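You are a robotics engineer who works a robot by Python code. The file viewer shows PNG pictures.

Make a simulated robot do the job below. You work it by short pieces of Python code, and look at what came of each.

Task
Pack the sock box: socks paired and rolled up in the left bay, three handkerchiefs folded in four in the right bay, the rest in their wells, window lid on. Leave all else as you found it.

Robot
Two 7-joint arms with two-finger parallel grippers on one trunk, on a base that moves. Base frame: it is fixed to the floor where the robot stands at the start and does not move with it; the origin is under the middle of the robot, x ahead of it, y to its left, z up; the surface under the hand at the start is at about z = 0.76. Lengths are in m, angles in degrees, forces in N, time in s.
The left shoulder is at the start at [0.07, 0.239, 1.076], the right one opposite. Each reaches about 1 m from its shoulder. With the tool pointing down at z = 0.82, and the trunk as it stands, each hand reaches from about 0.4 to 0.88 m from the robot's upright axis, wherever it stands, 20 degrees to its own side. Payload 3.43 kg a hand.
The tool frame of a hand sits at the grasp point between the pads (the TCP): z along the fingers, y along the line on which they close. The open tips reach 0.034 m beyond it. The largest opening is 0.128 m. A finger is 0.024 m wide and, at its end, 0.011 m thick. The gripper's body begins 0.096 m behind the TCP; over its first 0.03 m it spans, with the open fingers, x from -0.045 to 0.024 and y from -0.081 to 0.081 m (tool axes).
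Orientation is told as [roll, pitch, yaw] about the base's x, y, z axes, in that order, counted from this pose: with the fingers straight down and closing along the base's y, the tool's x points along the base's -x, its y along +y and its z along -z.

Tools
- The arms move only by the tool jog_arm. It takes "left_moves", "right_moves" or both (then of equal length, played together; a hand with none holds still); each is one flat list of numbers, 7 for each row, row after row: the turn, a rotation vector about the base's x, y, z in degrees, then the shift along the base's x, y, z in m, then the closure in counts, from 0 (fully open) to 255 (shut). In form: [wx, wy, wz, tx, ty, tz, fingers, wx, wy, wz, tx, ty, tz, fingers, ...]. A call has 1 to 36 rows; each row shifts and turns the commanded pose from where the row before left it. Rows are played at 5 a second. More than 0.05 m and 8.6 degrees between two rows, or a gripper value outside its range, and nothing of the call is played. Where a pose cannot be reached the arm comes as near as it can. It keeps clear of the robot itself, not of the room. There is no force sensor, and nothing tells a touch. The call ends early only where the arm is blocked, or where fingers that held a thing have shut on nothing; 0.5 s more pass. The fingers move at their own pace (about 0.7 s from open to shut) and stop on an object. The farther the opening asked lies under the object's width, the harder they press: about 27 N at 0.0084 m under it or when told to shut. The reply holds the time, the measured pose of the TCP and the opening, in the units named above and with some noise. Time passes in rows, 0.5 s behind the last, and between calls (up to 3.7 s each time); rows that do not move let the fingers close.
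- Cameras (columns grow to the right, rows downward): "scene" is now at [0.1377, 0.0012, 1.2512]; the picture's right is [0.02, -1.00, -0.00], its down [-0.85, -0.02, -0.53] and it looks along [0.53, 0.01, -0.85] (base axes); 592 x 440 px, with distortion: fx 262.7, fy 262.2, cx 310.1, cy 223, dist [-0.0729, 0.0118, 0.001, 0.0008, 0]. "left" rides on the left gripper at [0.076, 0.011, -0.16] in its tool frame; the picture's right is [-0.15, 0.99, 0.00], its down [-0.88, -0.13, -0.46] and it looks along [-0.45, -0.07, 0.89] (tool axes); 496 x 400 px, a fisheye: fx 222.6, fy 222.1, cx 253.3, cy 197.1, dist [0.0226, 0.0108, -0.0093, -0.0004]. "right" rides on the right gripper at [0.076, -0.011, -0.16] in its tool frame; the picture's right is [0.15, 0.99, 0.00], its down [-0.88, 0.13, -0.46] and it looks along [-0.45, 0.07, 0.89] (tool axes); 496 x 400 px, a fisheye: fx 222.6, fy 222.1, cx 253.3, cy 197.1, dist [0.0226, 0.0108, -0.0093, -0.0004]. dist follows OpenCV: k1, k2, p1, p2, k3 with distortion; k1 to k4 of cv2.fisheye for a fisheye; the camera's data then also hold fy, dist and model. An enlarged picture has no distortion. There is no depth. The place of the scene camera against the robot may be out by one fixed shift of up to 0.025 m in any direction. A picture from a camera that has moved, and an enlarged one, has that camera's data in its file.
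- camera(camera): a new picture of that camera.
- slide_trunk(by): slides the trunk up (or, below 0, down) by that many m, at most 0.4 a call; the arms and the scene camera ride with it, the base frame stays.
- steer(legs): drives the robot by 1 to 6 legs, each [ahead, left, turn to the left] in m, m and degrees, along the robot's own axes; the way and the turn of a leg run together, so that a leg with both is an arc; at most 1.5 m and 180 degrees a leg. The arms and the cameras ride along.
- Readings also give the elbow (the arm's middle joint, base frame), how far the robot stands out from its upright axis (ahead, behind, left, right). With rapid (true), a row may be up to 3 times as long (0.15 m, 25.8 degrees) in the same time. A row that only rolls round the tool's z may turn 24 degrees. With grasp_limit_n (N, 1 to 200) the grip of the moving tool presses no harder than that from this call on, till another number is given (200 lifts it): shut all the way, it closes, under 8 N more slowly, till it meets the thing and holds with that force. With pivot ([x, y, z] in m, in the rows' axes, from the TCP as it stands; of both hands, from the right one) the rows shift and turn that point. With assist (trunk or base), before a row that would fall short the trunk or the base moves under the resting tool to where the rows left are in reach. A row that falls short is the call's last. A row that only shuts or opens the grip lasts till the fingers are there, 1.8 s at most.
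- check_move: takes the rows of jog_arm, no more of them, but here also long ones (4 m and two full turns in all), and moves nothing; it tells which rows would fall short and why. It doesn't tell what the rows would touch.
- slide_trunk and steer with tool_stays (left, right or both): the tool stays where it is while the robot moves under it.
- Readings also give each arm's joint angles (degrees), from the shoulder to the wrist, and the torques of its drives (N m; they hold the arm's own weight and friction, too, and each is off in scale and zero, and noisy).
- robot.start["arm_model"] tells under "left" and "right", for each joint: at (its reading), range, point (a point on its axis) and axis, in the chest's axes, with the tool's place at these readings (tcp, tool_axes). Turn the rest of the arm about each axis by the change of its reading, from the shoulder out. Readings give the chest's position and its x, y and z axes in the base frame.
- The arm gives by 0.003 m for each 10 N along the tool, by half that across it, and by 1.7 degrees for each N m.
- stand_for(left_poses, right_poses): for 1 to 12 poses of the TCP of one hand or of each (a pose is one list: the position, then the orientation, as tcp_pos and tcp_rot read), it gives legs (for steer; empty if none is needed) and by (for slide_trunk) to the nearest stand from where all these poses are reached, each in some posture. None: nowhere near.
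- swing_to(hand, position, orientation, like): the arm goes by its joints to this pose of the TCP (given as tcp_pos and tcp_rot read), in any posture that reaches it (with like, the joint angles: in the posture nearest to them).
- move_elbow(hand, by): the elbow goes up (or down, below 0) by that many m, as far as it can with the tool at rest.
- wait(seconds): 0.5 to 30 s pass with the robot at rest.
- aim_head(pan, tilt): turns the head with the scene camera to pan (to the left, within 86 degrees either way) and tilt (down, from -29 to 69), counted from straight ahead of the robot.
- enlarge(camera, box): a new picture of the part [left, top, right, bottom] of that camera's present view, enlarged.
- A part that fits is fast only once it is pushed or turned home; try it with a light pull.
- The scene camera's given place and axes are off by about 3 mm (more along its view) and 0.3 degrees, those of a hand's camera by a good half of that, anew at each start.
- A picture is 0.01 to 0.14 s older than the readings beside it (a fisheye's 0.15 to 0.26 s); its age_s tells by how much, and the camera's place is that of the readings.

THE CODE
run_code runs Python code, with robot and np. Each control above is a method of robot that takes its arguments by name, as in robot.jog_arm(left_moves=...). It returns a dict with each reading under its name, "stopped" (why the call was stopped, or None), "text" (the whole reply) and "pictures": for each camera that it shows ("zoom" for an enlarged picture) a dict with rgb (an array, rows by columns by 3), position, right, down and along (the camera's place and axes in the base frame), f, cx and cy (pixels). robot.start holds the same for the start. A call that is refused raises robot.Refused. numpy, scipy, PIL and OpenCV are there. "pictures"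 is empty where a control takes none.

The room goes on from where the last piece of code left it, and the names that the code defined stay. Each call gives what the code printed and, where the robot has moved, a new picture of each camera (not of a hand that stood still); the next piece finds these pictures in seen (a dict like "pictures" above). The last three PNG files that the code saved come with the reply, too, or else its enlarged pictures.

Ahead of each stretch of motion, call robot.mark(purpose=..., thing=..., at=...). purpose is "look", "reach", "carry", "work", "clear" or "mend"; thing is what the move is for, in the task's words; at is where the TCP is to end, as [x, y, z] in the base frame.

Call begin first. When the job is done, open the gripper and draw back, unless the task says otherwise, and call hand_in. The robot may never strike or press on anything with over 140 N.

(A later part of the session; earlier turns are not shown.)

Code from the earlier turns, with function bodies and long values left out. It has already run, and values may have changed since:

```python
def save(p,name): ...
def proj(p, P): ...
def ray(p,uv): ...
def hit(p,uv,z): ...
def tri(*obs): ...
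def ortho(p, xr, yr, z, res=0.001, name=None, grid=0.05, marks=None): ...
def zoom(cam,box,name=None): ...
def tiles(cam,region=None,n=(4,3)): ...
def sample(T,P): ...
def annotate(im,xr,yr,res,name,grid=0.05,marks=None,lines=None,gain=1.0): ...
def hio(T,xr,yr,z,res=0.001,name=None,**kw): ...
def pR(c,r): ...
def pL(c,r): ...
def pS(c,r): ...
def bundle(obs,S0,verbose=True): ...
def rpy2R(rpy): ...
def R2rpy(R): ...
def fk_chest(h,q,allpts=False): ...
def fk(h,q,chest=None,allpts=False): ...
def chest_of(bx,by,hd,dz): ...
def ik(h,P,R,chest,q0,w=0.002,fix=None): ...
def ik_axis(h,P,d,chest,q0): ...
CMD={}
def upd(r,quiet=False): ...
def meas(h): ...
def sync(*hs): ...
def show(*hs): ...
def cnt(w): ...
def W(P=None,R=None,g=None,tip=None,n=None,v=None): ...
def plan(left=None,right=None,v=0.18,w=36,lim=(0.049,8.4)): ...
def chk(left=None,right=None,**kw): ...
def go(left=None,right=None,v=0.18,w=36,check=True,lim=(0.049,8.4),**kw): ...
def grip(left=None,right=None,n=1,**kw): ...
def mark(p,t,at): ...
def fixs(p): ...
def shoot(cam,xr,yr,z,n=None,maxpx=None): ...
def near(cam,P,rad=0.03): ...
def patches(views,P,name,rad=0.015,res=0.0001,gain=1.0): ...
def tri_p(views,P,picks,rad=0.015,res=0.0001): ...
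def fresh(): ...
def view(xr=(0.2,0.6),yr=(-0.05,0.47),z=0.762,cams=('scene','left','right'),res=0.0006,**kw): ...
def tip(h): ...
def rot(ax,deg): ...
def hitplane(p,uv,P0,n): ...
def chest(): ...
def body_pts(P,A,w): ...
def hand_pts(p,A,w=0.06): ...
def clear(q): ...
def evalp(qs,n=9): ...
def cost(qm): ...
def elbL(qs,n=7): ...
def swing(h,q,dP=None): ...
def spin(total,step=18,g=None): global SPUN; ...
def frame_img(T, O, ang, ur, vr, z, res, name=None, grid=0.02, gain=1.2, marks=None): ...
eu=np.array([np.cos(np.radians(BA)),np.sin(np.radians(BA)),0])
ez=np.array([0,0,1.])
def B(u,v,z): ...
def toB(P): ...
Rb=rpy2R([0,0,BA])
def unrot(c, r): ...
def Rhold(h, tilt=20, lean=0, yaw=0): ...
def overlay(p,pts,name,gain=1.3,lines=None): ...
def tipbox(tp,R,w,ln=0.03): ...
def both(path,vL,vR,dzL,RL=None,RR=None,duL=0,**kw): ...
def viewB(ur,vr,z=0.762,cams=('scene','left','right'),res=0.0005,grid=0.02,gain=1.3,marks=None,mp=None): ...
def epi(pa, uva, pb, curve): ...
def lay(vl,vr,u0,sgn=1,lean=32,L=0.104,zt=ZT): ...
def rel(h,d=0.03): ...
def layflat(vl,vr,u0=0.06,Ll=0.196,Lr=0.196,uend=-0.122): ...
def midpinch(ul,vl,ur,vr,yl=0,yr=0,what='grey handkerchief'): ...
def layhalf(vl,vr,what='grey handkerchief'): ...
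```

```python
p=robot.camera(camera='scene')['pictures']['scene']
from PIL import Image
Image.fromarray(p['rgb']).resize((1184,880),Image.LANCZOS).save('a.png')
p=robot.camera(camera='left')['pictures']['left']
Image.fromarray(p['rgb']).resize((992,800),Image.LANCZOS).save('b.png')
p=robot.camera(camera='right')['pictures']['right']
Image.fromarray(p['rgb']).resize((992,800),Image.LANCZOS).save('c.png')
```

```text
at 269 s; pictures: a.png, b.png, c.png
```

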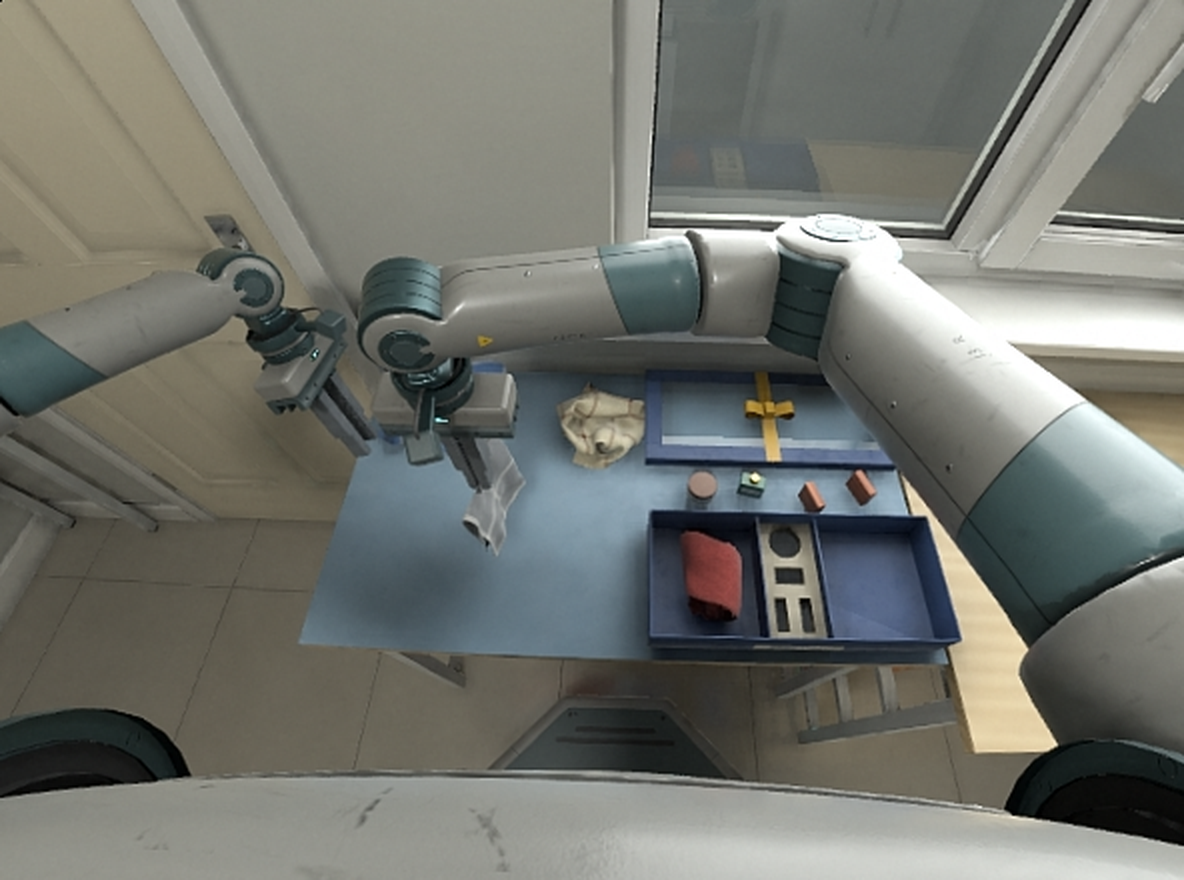

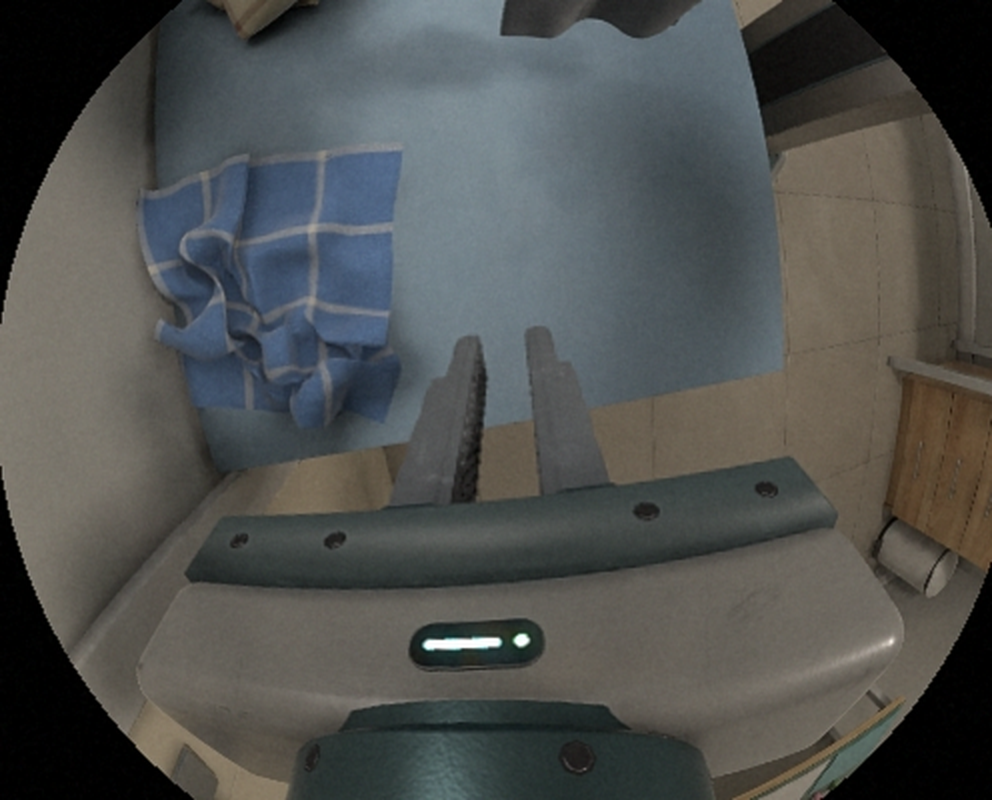

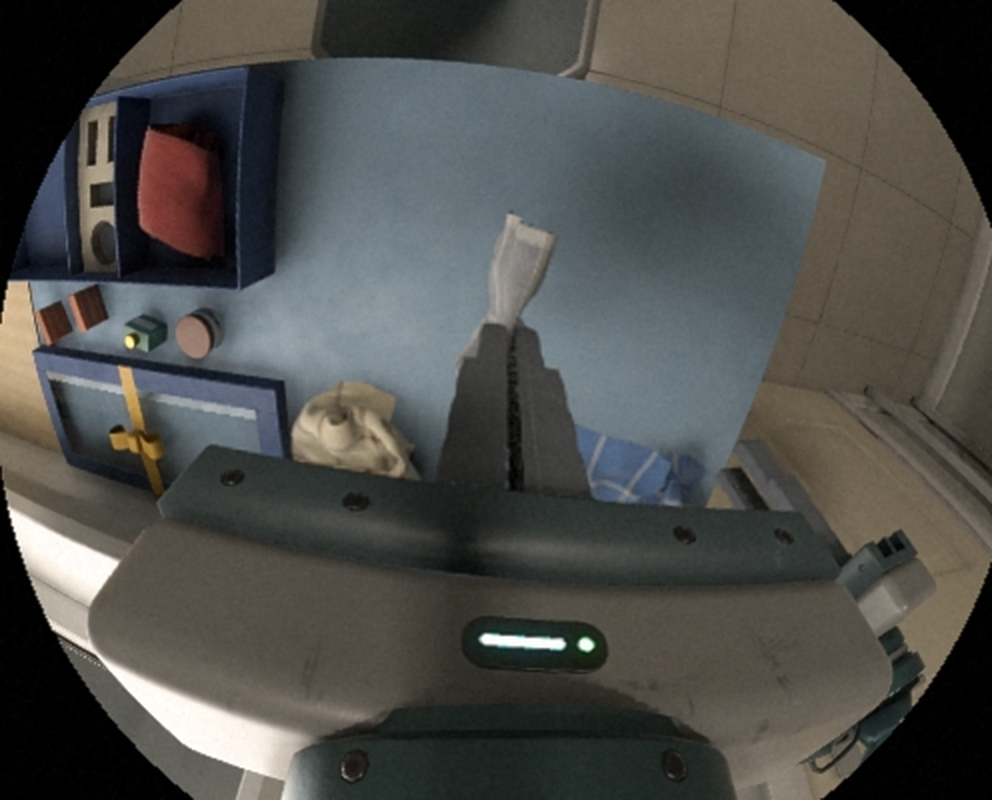

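```python
zoom('scene',[215,205,295,285],'a.png')
zoom('left',[230,0,380,60],'b.png')
print(robot.start['arm_model']['right'])
```

```text
{'at': [106.02, 53.82, -85.61, 127.34, -71.96, 97.81, -104.88], 'range': [[-66.0, 170.0], [-23.0, 147.0], [-147.0, 147.0], [2.0, 144.0], [-164.0, 164.0], [-115.0, 115.0], [-172.0, 172.0]], 'point': [[0.0658, -0.1627, 0.0007], [0.0658, -0.2389, 0.0007], [0.1386, -0.3426, 0.022], [0.3331, -0.5654, 0.0814], [0.39, -0.4716, 0.1063], [0.448, -0.2524, 0.1376], [0.4483, -0.2524, 0.0826]], 'axis': [[0.0, -1.0, 0.0005], [0.2797, -0.0005, -0.9601], [0.5667, -0.8071, 0.1655], [-0.3382, -0.0447, 0.94], [0.2535, 0.9576, 0.1367], [-0.9665, 0.2568, -0.0061], [0.0061, -0.0008, -1.0]], 'slides': [False, False, False, False, False, False, False], 'tcp': [0.4494, -0.2526, -0.0984], 'tool_axes': [[-1.0, 0.0, -0.0061], [0.0, 1.0, -0.0008], [0.0061, -0.0008, -1.0]]}
at 269 s; pictures: a.png, b.png
```

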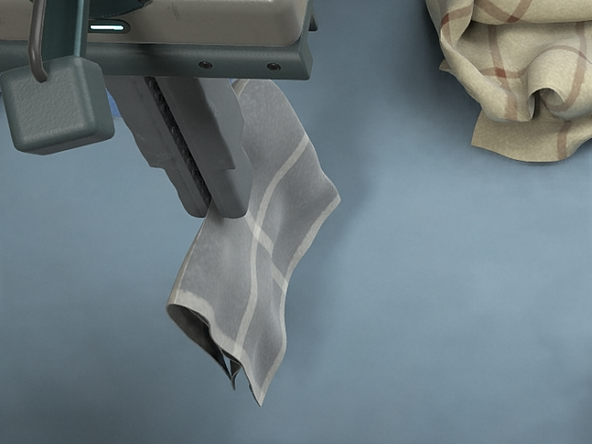

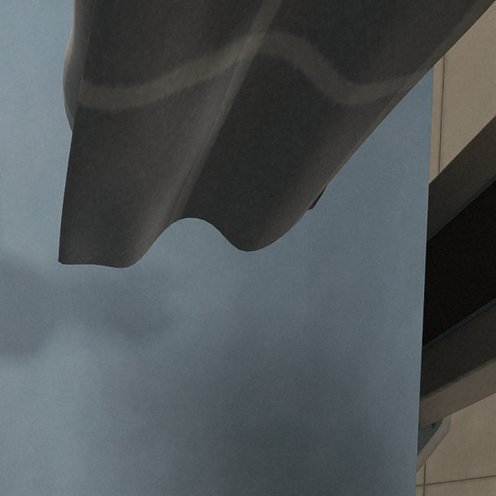

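```python
VB=-0.3175
path=[W(tip=B(-0.06,0.02,0.952),R=rot(ez,-30)@Rb),W(tip=B(-0.12,-0.22,0.952),R=rot(ez,-75)@Rb),W(tip=B(-0.146,VB,0.935),R=Rhold('right',0))]
rest=[W(tip=B(-0.15,VB,0.872)),W(tip=B(-0.128,VB,0.852),R=Rhold('right',0,3)),W(tip=B(-0.065,VB,0.794),R=Rhold('right',0,12)),W(tip=B(-0.045,VB,0.774),R=Rhold('right',0,15))]
if chk(right=path+rest):
    mark('carry','grey handkerchief',B(-0.045,VB,0.808))
    go(right=path,v=0.18); show('right')
    zoom('scene',[370,220,490,330],'a.png')
    zoom('right',[170,60,340,230],'b.png')
```

```text
23 rows: right hand would fall short: row 11, 12, 13, 14, 15, 16 (row 11: joint 4 at its end (1 is at the shoulder); short by 0.022 m and 4.0 degrees; another posture of the arm reaches the last pose; with assist the robot looks for a place from which the rows are in reach)
at 269 s; pictures: scene
```

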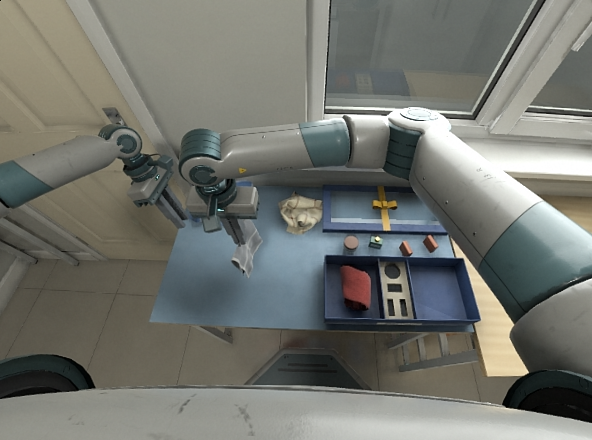

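```python
path=[W(tip=B(-0.02,0.02,0.952),R=rot(ez,-30)@Rb),W(tip=B(-0.027,-0.22,0.952),R=rot(ez,-75)@Rb),W(tip=B(-0.029,VB,0.935),R=Rhold('right',0))]
rest=[W(tip=B(-0.025,VB,0.872)),W(tip=B(-0.047,VB,0.852),R=Rhold('right',0,-3)),W(tip=B(-0.110,VB,0.794),R=Rhold('right',0,-12)),W(tip=B(-0.130,VB,0.774),R=Rhold('right',0,-15)),W(tip=B(-0.145,VB,0.835)),W(tip=B(-0.1,VB+0.05,0.88),R=Rhold('right',0,0))]
if chk(right=path+rest):
    mark('carry','grey handkerchief',B(-0.13,VB,0.808))
    go(right=path,v=0.18); show('right')
    zoom('scene',[370,220,490,330],'a.png')
    zoom('right',[170,60,340,230],'b.png')
```

```text
28 rows: right hand would fall short: row 25 (row 25: joint 4 at its end (1 is at the shoulder); short by 0.004 m and 0.0 degrees; another posture of the arm reaches the last pose; with assist the robot looks for a place from which the rows are in reach)
at 269 s; pictures: scene
```

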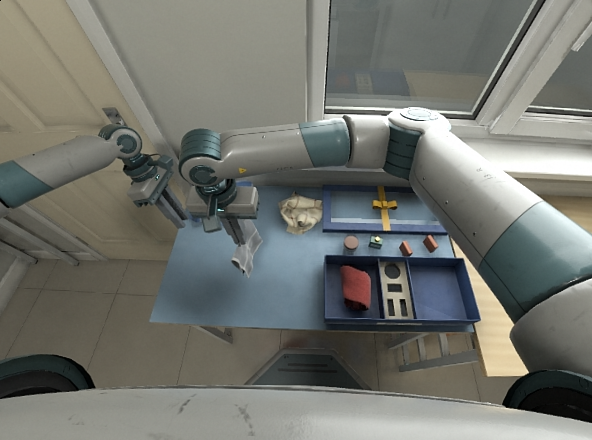

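```python
rest=[W(tip=B(-0.025,VB,0.872)),W(tip=B(-0.047,VB,0.852),R=Rhold('right',0,-3)),W(tip=B(-0.110,VB,0.794),R=Rhold('right',0,-12)),W(tip=B(-0.130,VB,0.774),R=Rhold('right',0,-15)),W(tip=B(-0.137,VB,0.805),R=Rhold('right',0,-12)),W(tip=B(-0.1,VB+0.02,0.86),R=Rhold('right',0,0))]
if chk(right=path+rest):
    mark('carry','grey handkerchief',B(-0.13,VB,0.808))
    go(right=path,v=0.18); show('right')
    zoom('scene',[370,220,490,330],'a.png')
    zoom('right',[170,60,340,230],'b.png')
```

```text
27 rows: every row is in reach
16 rows: every row is in reach
right tcp [0.3264, -0.3607, 0.9697] rot [-0.1, -0.4, -96.7] err mm [-0.7 -0.4  0.7] w 0.0028 q [62.6, 70.5, -79.6, 130.3, -107.2, 84.3, -29.8] tau [16.84, 6.95, 11.97, 4.2, 0.08, 0.1, -0.15]
t 273.1 chest [-0.0504, 0.0452, 1.326] base [-0.0557, 0.0444, -6.5]
at 273 s; pictures: scene, right, a.png, b.png
```

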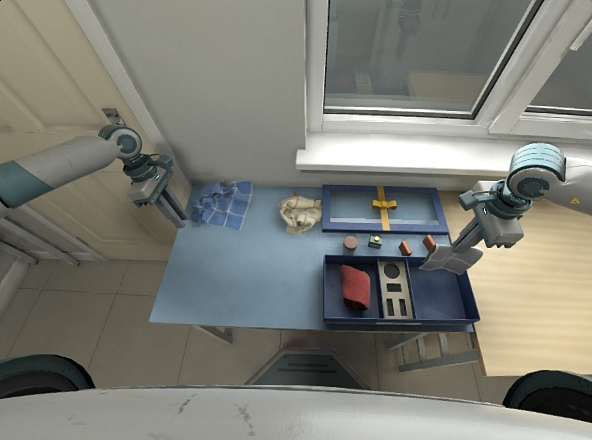

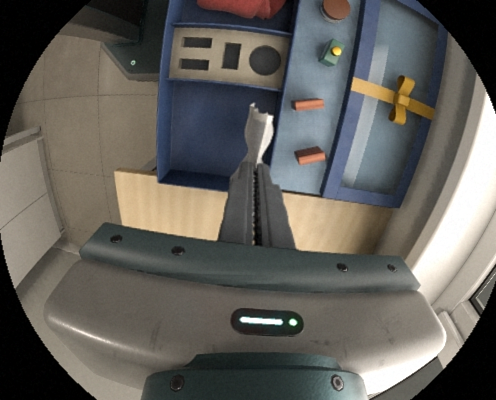

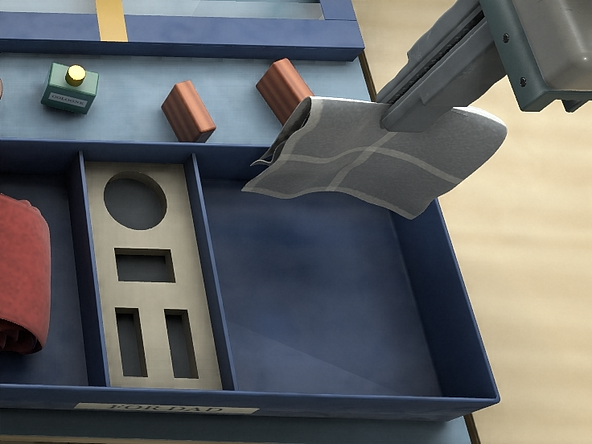

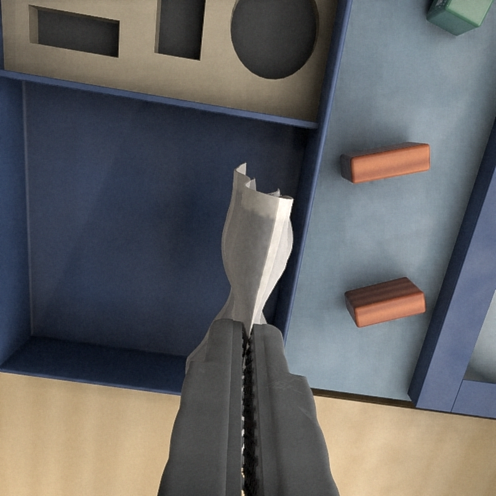

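```python
zs=fixs(zoom('scene',[370,220,490,330])); zr=zoom('right',[170,60,340,230])
for a,b in [((242,191),(246,163)),((250,165),(279,191))]:
    r=tri((zs,a),(zr,b)); print(toB(r[0]) if isinstance(r,tuple) else toB(r), r)
for uv in [(410,219),(507,128),(311,97),(285,199),(330,190)]:
    print(uv,[np.round(toB(hit(zs,uv,z)),3) for z in (0.83,0.84,0.935,0.945)])
for uv,z in [((500,402),0.8195),((436,197),0.8195),((236,395),0.805),((192,152),0.805)]:
    print(uv,np.round(toB(hit(zs,uv,z)),4))
```

```text
[-0.039 -0.259  0.826] (array([ 0.324, -0.301,  0.826]), [0.0009, 0.0009])
[-0.019 -0.269  0.826] (array([ 0.342, -0.313,  0.826]), [0.0002, 0.0002])
(410, 219) [array([-0.058, -0.369,  0.83 ]), array([-0.062, -0.363,  0.84 ]), array([-0.1  , -0.306,  0.935]), array([-0.104, -0.3  ,  0.945])]
(507, 128) [array([ 0.013, -0.46 ,  0.83 ]), array([ 0.008, -0.452,  0.84 ]), array([-0.039, -0.382,  0.935]), array([-0.044, -0.374,  0.945])]
(311, 97) [array([ 0.035, -0.323,  0.83 ]), array([ 0.029, -0.318,  0.84 ]), array([-0.021, -0.267,  0.935]), array([-0.027, -0.262,  0.945])]
(285, 199) [array([-0.046, -0.286,  0.83 ]), array([-0.05 , -0.282,  0.84 ]), array([-0.09 , -0.236,  0.935]), array([-0.094, -0.231,  0.945])]
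(330, 190) [array([-0.039, -0.319,  0.83 ]), array([-0.043, -0.314,  0.84 ]), array([-0.083, -0.264,  0.935]), array([-0.087, -0.258,  0.945])]
(500, 402) [-0.176 -0.398  0.82 ]
(436, 197) [-0.037 -0.399  0.82 ]
(236, 395) [-0.173 -0.237  0.805]
(192, 152) [-0.001 -0.237  0.805]
at 273 s; pictures: 872_zoom.png, 873_zoom.png
```

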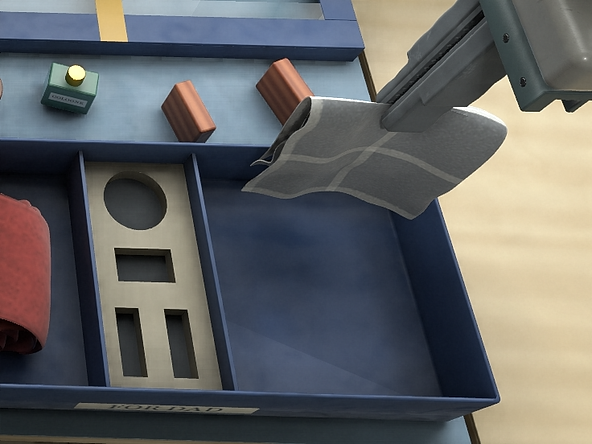

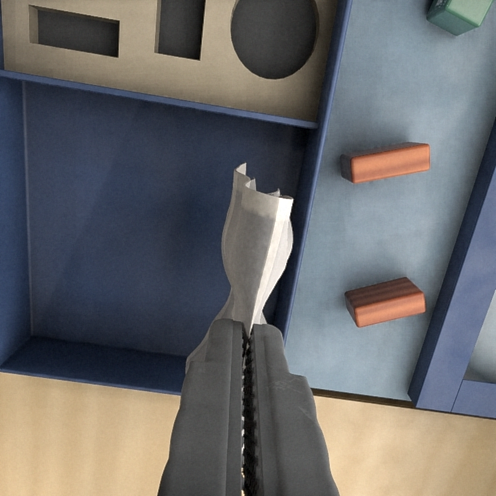

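```python
VB=-0.3145; ZF=0.762
def trail(zf,L=0.109,vb=VB):
    return [W(tip=B(-0.026,vb,zf+L+0.03)),W(tip=B(-0.021,vb,zf+L+0.004),n=2),W(tip=B(-0.045,vb,zf+L-0.009),R=Rhold('right',0,-3)),W(tip=B(-0.075,vb,zf+0.078),R=Rhold('right',0,-7)),W(tip=B(-0.114,vb,zf+0.036),R=Rhold('right',0,-12)),W(tip=B(-0.130,vb,zf+0.013),R=Rhold('right',0,-15))]
go(right=trail(ZF),v=0.12); show('right')
zoom('scene',[385,235,495,335],'a.png')
zoom('right',[170,80,400,260],'b.png')
```

```text
13 rows: every row is in reach
right tcp [0.2167, -0.3444, 0.8097] rot [15.0, -0.1, -96.5] err mm [-1.7  0.1  1.9] w 0.0028 q [33.4, 73.2, -91.7, 135.6, -161.5, 63.6, -8.0] tau [7.16, 11.47, 6.11, 6.76, -0.04, -0.15, -0.15]
t 276.3 chest [-0.0515, 0.0456, 1.3267] base [-0.0557, 0.0444, -6.5]
at 276 s; pictures: scene, right, a.png, b.png
```

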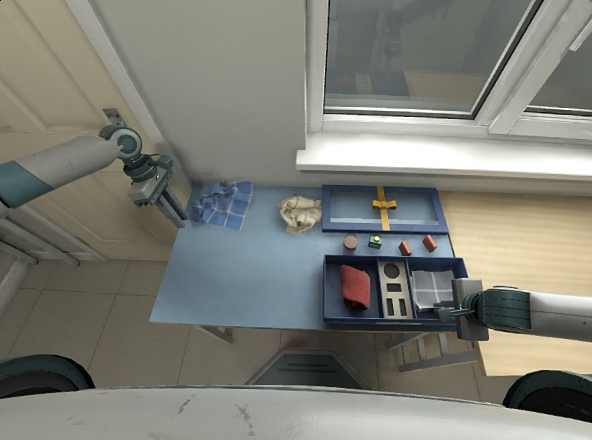

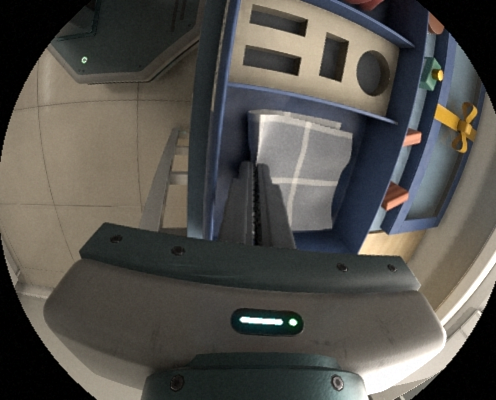

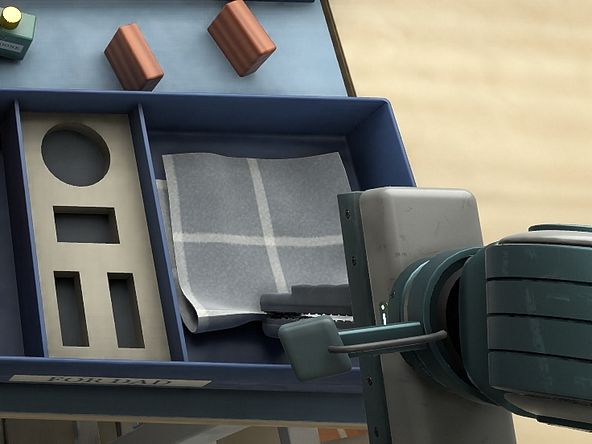

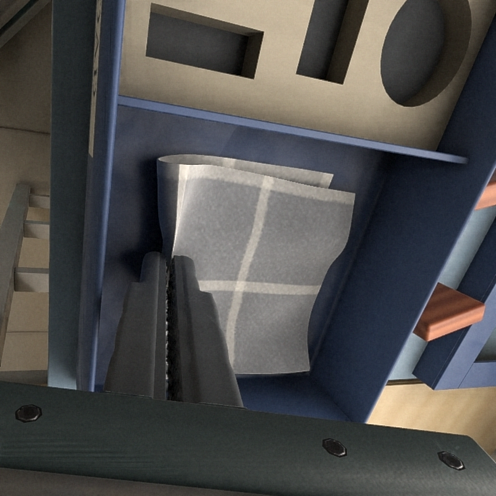

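```python
mark('clear','grey handkerchief',B(-0.06,VB+0.08,0.90))
def outbay(zf,vb=VB): return [W(tip=B(-0.130,vb,zf+0.014),g=0.016,n=2),W(tip=B(-0.137,vb,zf+0.045),R=Rhold('right',0,-12),n=2),W(tip=B(-0.115,vb+0.01,0.85),R=Rhold('right',0,-2)),W(tip=B(-0.05,vb+0.08,0.875),R=Rhold('right',0,0),g=0.036)]
go(right=outbay(ZF),v=0.15); show('right')
zoom('scene',[385,235,495,335],'a.png')
```

```text
10 rows: every row is in reach
right tcp [0.3148, -0.2757, 0.9093] rot [-0.1, 0.0, -96.7] err mm [-1.1 -0.3  0.3] w 0.0364 q [56.6, 59.1, -84.0, 132.5, -118.1, 84.7, -16.0] tau [18.44, 6.6, 11.19, 5.84, 0.09, 0.08, -0.16]
t 284.1 chest [-0.0503, 0.0455, 1.3264] base [-0.0557, 0.0444, -6.5]
at 284 s; pictures: scene, right, a.png
```

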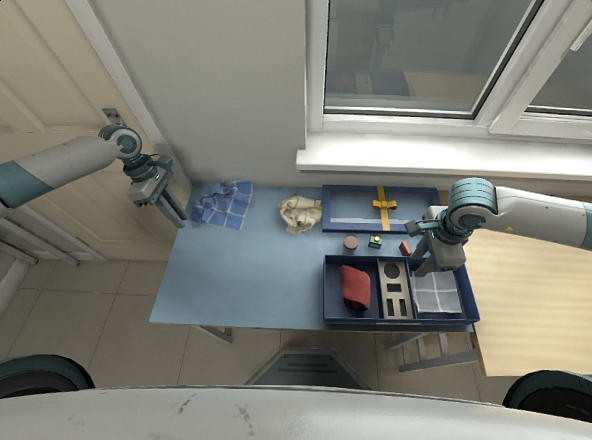

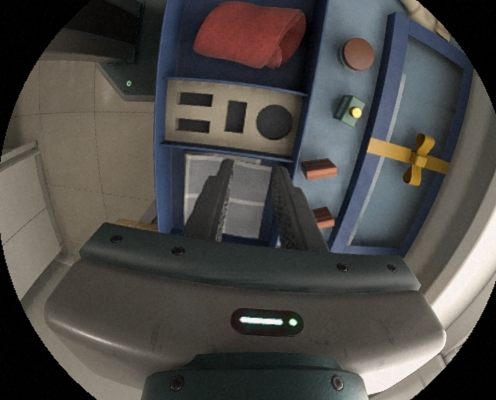

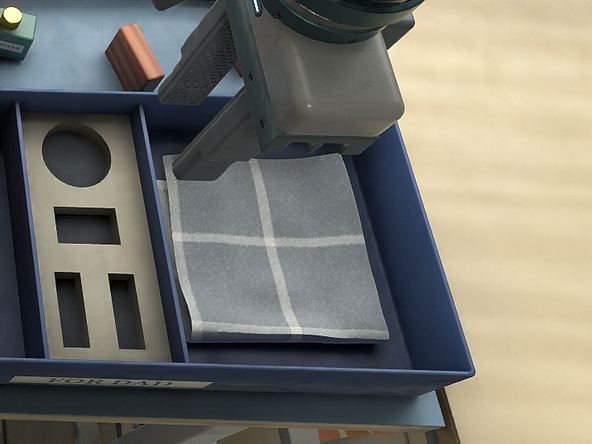

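```python
T2={'right':shoot('right',(0.19,0.70),(-0.42,-0.05),[0.76,0.80],maxpx=90)}
T2['scene']=shoot('scene',(0.19,0.50),(-0.44,-0.05),[0.76,0.80],maxpx=70)
Tb=viewB((0.06,0.32),(0.22,0.50),z=0.762,cams=('scene','left'),res=0.0004)
```

```text
at 284 s; pictures: a.png, b.png
```

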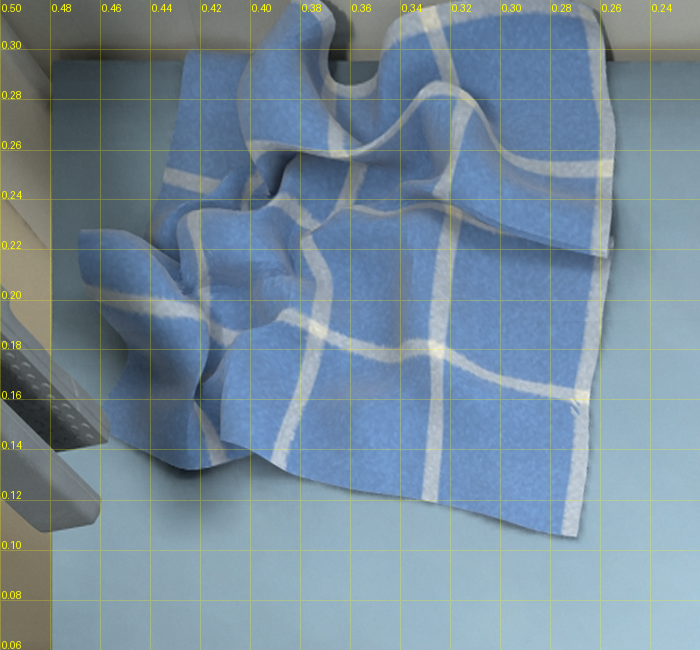

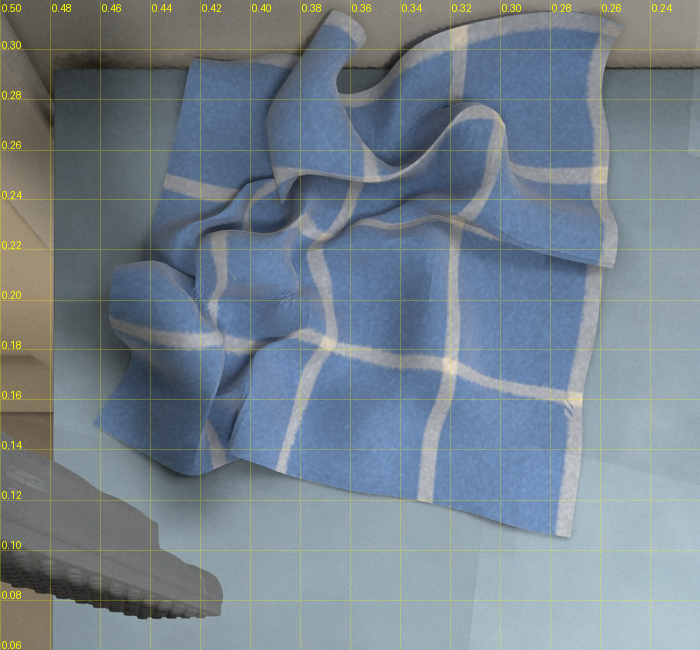

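```python
def zoomat(cam,P,half,name=None):
    p=robot.camera(camera=cam)['pictures'][cam]
    pc=fixs(p) if cam=='scene' else p
    c=proj(pc,np.array([P]))[0]
    hy=half*(0.75 if cam=='scene' else 0.8)
    z=zoom(cam,[c[0]-half,c[1]-hy,c[0]+half,c[1]+hy],name)
    return fixs(z) if cam=='scene' else z
zs=zoomat('scene',B(0.17,0.43,0.77),25,'a.png'); zl=zoomat('left',B(0.17,0.43,0.77),42,'b.png')
```

```text
at 284 s; pictures: a.png, b.png
```

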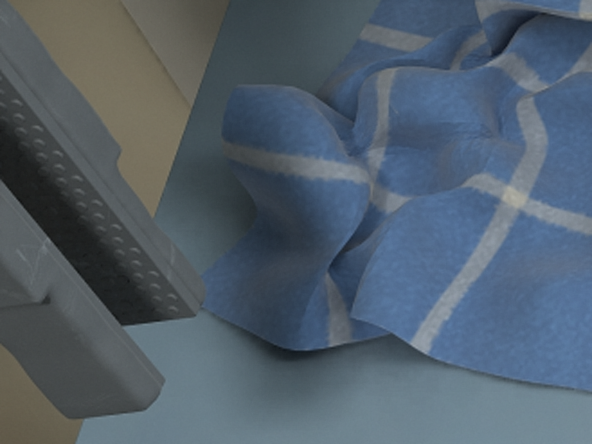

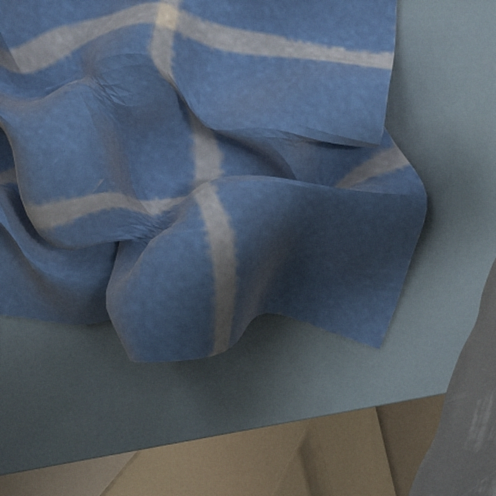

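```python
for nm,a,b in [('corner',(198,304),(382,347)),('stripe-left edge',(224,151),(218,353)),('stripe-front',(340,345),(401,158)),('hump top',(238,86),(131,360)),('edge valley',(257,210),(263,313)),('Sfold',(353,313),(382,144)),('stripe hump',(364,172),(205,190))]:
    X,e=tri((zs,a),(zl,b)); print(nm,np.round(toB(X),4),e)
print(np.round(toB(hit(zl,(382,347),0.762)),4),np.round(toB(hit(zl,(427,205),0.762)),4),np.round(toB(hit(zl,(427,205),0.768)),4))
```

```text
corner [0.152 0.464 0.753] [0.0016, 0.0016]
stripe-left edge [0.183 0.449 0.79 ] [0.0002, 0.0002]
stripe-front [0.135 0.413 0.761] [0.0004, 0.0004]
hump top [0.198 0.444 0.802] [0.0001, 0.0001]
edge valley [0.176 0.446 0.769] [0.0005, 0.0005]
Sfold [0.138 0.406 0.773] [0.0014, 0.0014]
stripe hump [0.179 0.409 0.785] [0.0015, 0.0015]
[0.15  0.463 0.762] [0.13  0.426 0.762] [0.13  0.425 0.768]
at 284 s; pictures: none, as the robot has not moved
```

```python
gl=B(0.1485,0.4375,0.758); gr=B(0.1365,0.274,0.758)
Rl=rot(ez,-28)@rot(eu,-2)@Rb; Rr=Rhold('right',4,0,-9)
L=[W(tip=B(0.10,0.425,0.85),R=rot(ez,45)@rot(eu,-6)@Rb),W(tip=B(0.135,0.435,0.825),R=rot(ez,-10)@rot(eu,-3)@Rb),W(tip=gl+[0,0,0.022],R=Rl,g=0.024)]
Rr_=[W(tip=B(0.02,-0.02,0.875),R=Rhold('right',2,0,-3)),W(tip=B(0.11,0.21,0.835),R=Rhold('right',4,0,-7)),W(tip=gr+[0,0,0.022],R=Rr,g=0.036)]
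if chk(left=L+[W(tip=gl)],right=Rr_+[W(tip=gr)]):
    mark('reach','blue handkerchief (two corners)',gl+[0,0,0.034])
    go(left=L,right=Rr_,v=0.2,w=42); show('left'); show('right')
    zoom('left',[190,110,310,230],'a.png'); zoom('right',[195,110,315,230],'b.png')
```

```text
19 rows: every row is in reach
16 rows: every row is in reach
left tcp [0.5916, 0.3715, 0.8145] rot [-2.0, -0.3, -34.5] err mm [-0.2  1.5  0.5] w 0.0232 q [60.8, 50.7, -86.4, 82.5, 75.3, -68.2, 5.5] tau [23.39, 4.99, 7.53, 2.29, 0.26, 0.17, -0.19]
t 288.7 chest [-0.0488, 0.0482, 1.3271] base [-0.0557, 0.0444, -6.5]
right tcp [0.559, 0.2062, 0.814] rot [-0.1, 4.0, -105.6] err mm [-0.6  0.5  0.1] w 0.0364 q [59.9, -18.7, -85.0, 43.0, -119.2, 75.2, -17.7] tau [29.93, -3.47, 8.69, 5.84, 0.2, -0.03, -0.23]
t 288.7 chest [-0.0488, 0.0482, 1.3271] base [-0.0557, 0.0444, -6.5]
at 289 s; pictures: scene, right, left, a.png, b.png
```

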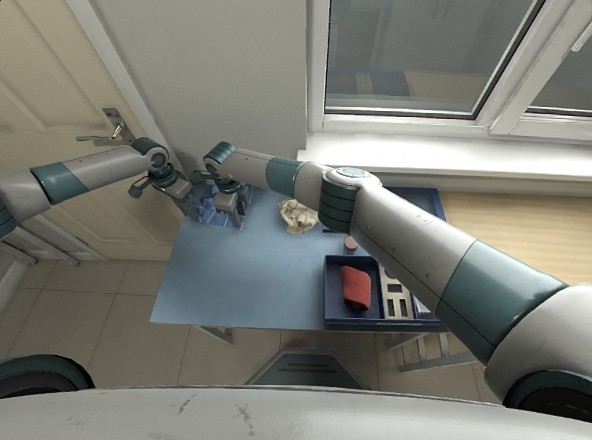

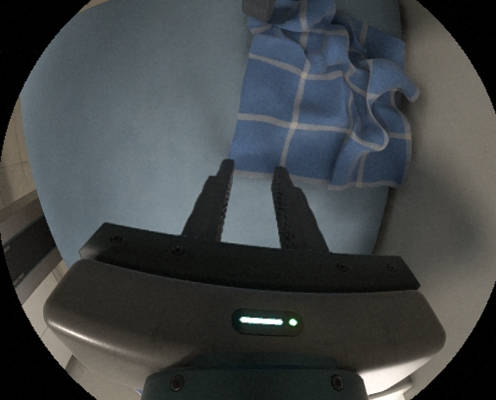

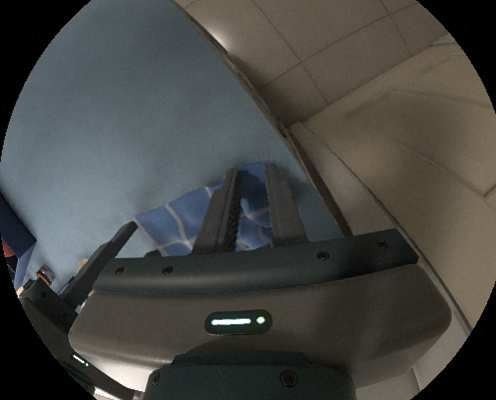

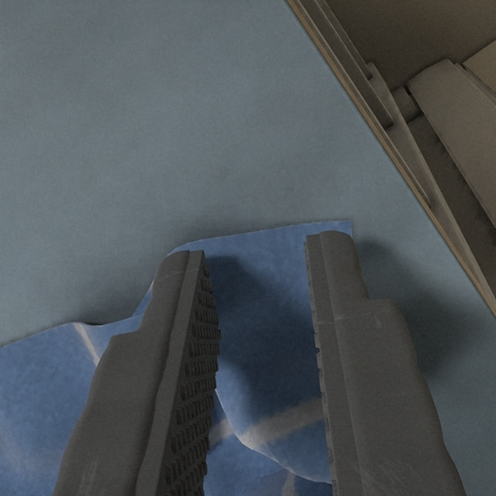

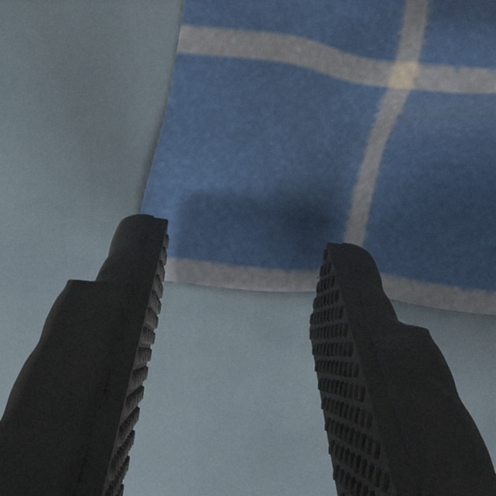

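```python
zl=zoom('left',[190,110,310,230]); zr=zoom('right',[195,110,315,230])
def inhand(P,g,R): return np.round((P-g)@R,4)
for uv in [(351,220),(190,242),(352,235)]: 
    P=hit(zl,uv,0.762); print('L',np.round(toB(P),4),inhand(P,gl,Rl))
for uv in [(141,210),(160,130),(175,282),(320,294)]: 
    P=hit(zr,uv,0.761); print('R',np.round(toB(P),4),inhand(P,gr,Rr))
```

```text
L [0.153 0.462 0.762] [ 0.008  0.024 -0.005]
L [0.134 0.425 0.762] [ 0.007 -0.018 -0.003]
L [0.157 0.46  0.762] [ 0.004  0.024 -0.005]
R [0.11  0.288 0.761] [ 0.009 -0.029 -0.002]
R [0.115 0.308 0.761] [ 0.03  -0.026 -0.001]
R [0.118 0.268 0.761] [-0.009 -0.018 -0.004]
R [0.156 0.264 0.761] [-0.006  0.021 -0.003]
at 289 s; pictures: 931_zoom.png, 932_zoom.png
```

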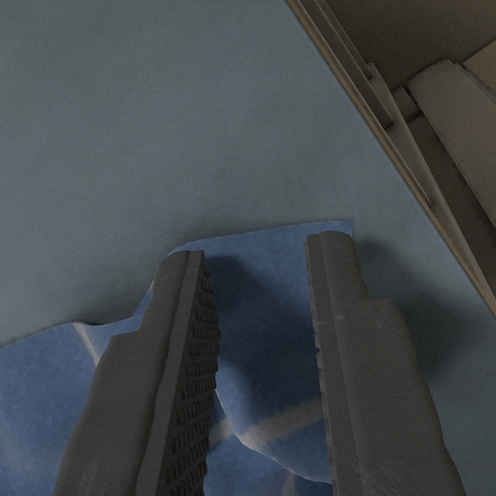

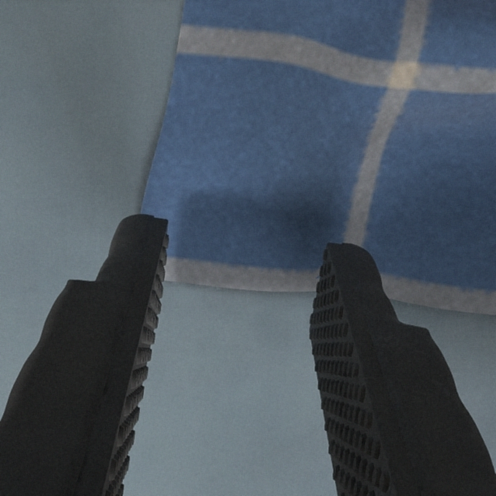

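```python
gl=gl-0.0015*Rl[:,0]; gr=gr+0.002*Rr[:,0]+0.001*Rr[:,1]; Rr=Rhold('right',3,0,-9)
go(left=[W(tip=gl,n=3)],right=[W(tip=gr,R=Rr,n=3)])
mark('work','blue handkerchief (spread out)',B(0.06,0.35,1.02))
grip(left=0,right=0); show()
zoom('left',[190,110,310,230],'a.png'); zoom('right',[195,110,315,230],'b.png')
```

```text
3 rows: right hand would fall short: row 3 (row 3: the arm would meet the robot's body; short by 0.006 m and 0.0 degrees; the last pose is in reach with the trunk moved by -0.15 m; with assist the robot looks for a place from which the rows are in reach)
Traceback (most recent call last):
  File "code116", line 3, in <module>
    go(left=[W(tip=gl,n=3)],right=[W(tip=gr,R=Rr,n=3)])
    ~~^^^^^^^^^^^^^^^^^^^^^^^^^^^^^^^^^^^^^^^^^^^^^^^^^
  File "code10", line 70, in go
    if check and not chk(left,right,v=v,w=w,lim=lim): raise RuntimeError('not in reach')
                                                      ^^^^^^^^^^^^^^^^^^^^^^^^^^^^^^^^^^
RuntimeError: not in reach
at 289 s; pictures: scene
```

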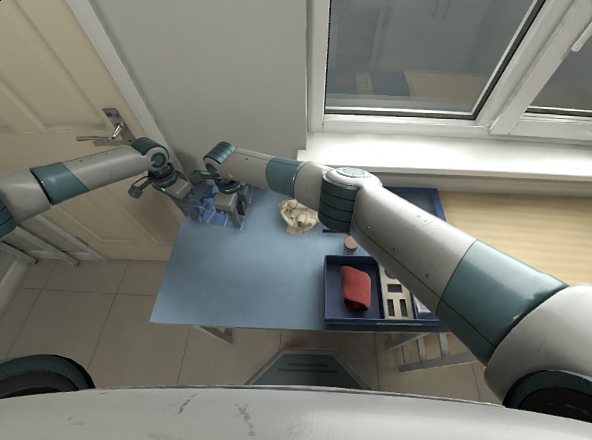

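```python
for t in (4,3.5,3):
    print(t,'both'); chk(left=[W(tip=gl,n=3)],right=[W(tip=gr,R=Rhold('right',t,0,-9),n=3)])
    print(t,'left tilted'); chk(left=[W(tip=gl,R=rot(eu,-3)@Rl,n=3)],right=[W(tip=gr,R=Rhold('right',t,0,-9),n=3)])
```

```text
4 both
3 rows: every row is in reach
4 left tilted
3 rows: every row is in reach
3.5 both
3 rows: every row is in reach
3.5 left tilted
3 rows: every row is in reach
3 both
3 rows: right hand would fall short: row 3 (row 3: the arm would meet the robot's body; short by 0.006 m and 0.0 degrees; the last pose is in reach with the trunk moved by -0.15 m; with assist the robot looks for a place from which the rows are in reach)
3 left tilted
3 rows: right hand would fall short: row 3 (row 3: the arm would meet the robot's body; short by 0.006 m and 0.0 degrees; the last pose is in reach with the trunk moved by -0.15 m; with assist the robot looks for a place from which the rows are in reach)
at 289 s; pictures: scene
```

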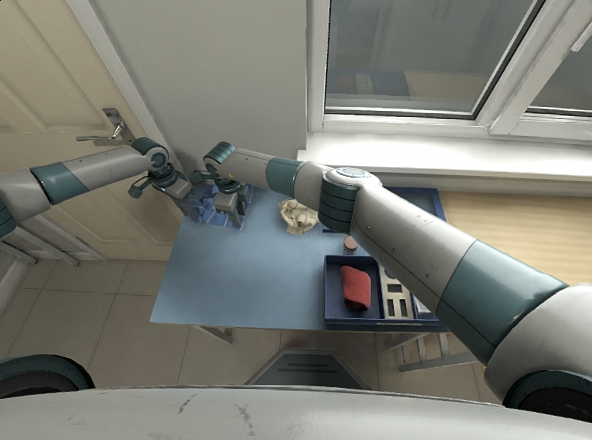

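```python
Rr=Rhold('right',4,0,-9)
go(left=[W(tip=gl,n=3)],right=[W(tip=gr,R=Rr,n=3)])
mark('work','blue handkerchief (spread out)',B(0.06,0.35,1.02))
grip(left=0,right=0); show()
zoom('left',[190,110,310,230],'a.png'); zoom('right',[195,110,315,230],'b.png')
```

```text
3 rows: every row is in reach
left tcp [0.5941, 0.3707, 0.7953] rot [-1.6, -0.2, -34.4] err mm [1.1 1.6 3.3] w 0.0 q [60.4, 49.1, -88.3, 79.5, 75.3, -65.9, 5.0] tau [20.44, 4.47, 5.84, 2.15, 0.4, 0.13, -0.04]
right tcp [0.5603, 0.208, 0.7952] rot [0.0, 3.7, -105.5] err mm [-0.8  0.6  3.1] w 0.002 q [58.8, -21.3, -85.5, 36.4, -119.1, 72.7, -21.0] tau [25.21, -2.75, 5.83, 3.81, 0.02, -0.03, -0.23]
t 291.1 chest [-0.0502, 0.048, 1.3273] base [-0.0557, 0.0444, -6.5]
at 291 s; pictures: scene, right, left, a.png, b.png
```

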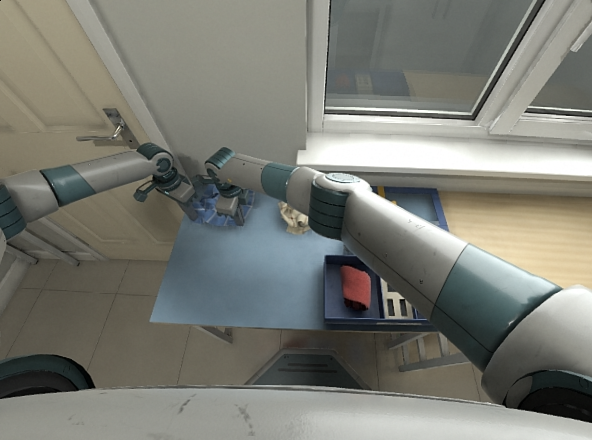

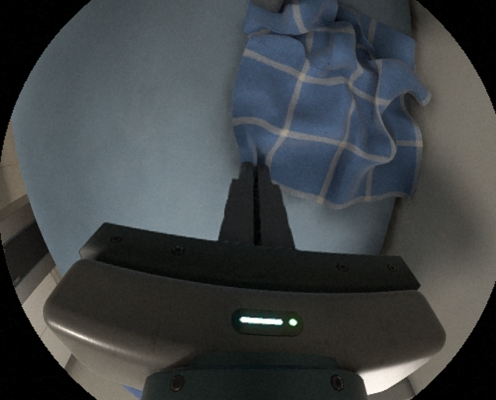

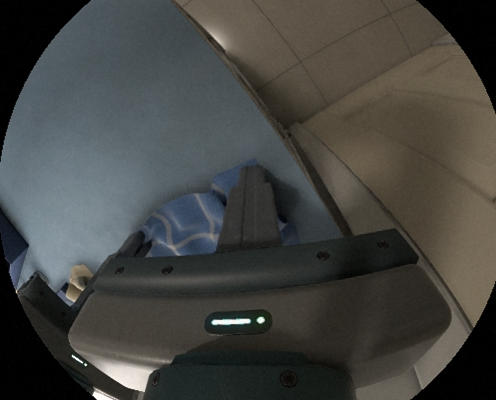

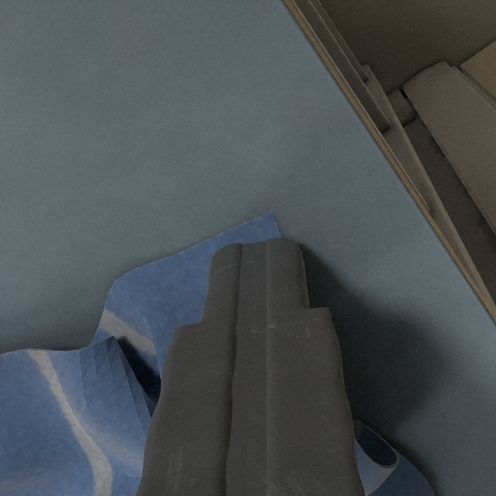

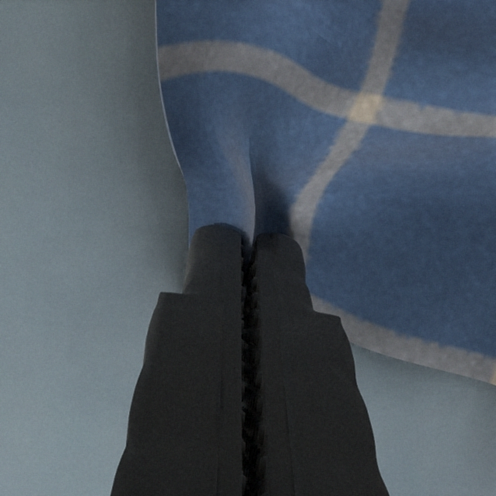

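```python
mark('mend','blue handkerchief (spread out)',B(0.07,0.42,0.793))
go(left=[W(tip=B(0.115,0.434,0.759),R=rot(ez,-14)@Rb),W(tip=B(0.062,0.42,0.759),R=Rb)],
   right=[W(tip=B(0.11,0.25,0.764),R=Rhold('right',5,0,-5)),W(tip=B(0.062,0.215,0.768),R=Rhold('right',6))],v=0.09); show()
Tb=viewB((0.0,0.32),(0.16,0.50),z=0.762,cams=('scene','left','right'),res=0.0005)
```

```text
7 rows: every row is in reach
left tcp [0.504, 0.3626, 0.7953] rot [0.1, -0.3, -6.7] err mm [0.8 0.9 2.3] w 0.0 q [54.3, 56.6, -86.7, 99.3, 64.5, -67.4, 47.1] tau [18.32, 7.21, 6.2, 2.88, 0.38, 0.01, -0.13]
right tcp [0.4786, 0.1541, 0.8021] rot [0.0, 6.1, -96.7] err mm [-0.3 -0.4  0.3] w 0.002 q [56.5, -3.4, -89.2, 74.3, -122.1, 77.7, -10.6] tau [28.2, -2.58, 11.66, 5.91, 0.18, -0.36, -0.24]
t 293.7 chest [-0.0496, 0.0477, 1.3273] base [-0.0557, 0.0444, -6.5]
at 294 s; pictures: scene, right, left, a.png, b.png, c.png
```

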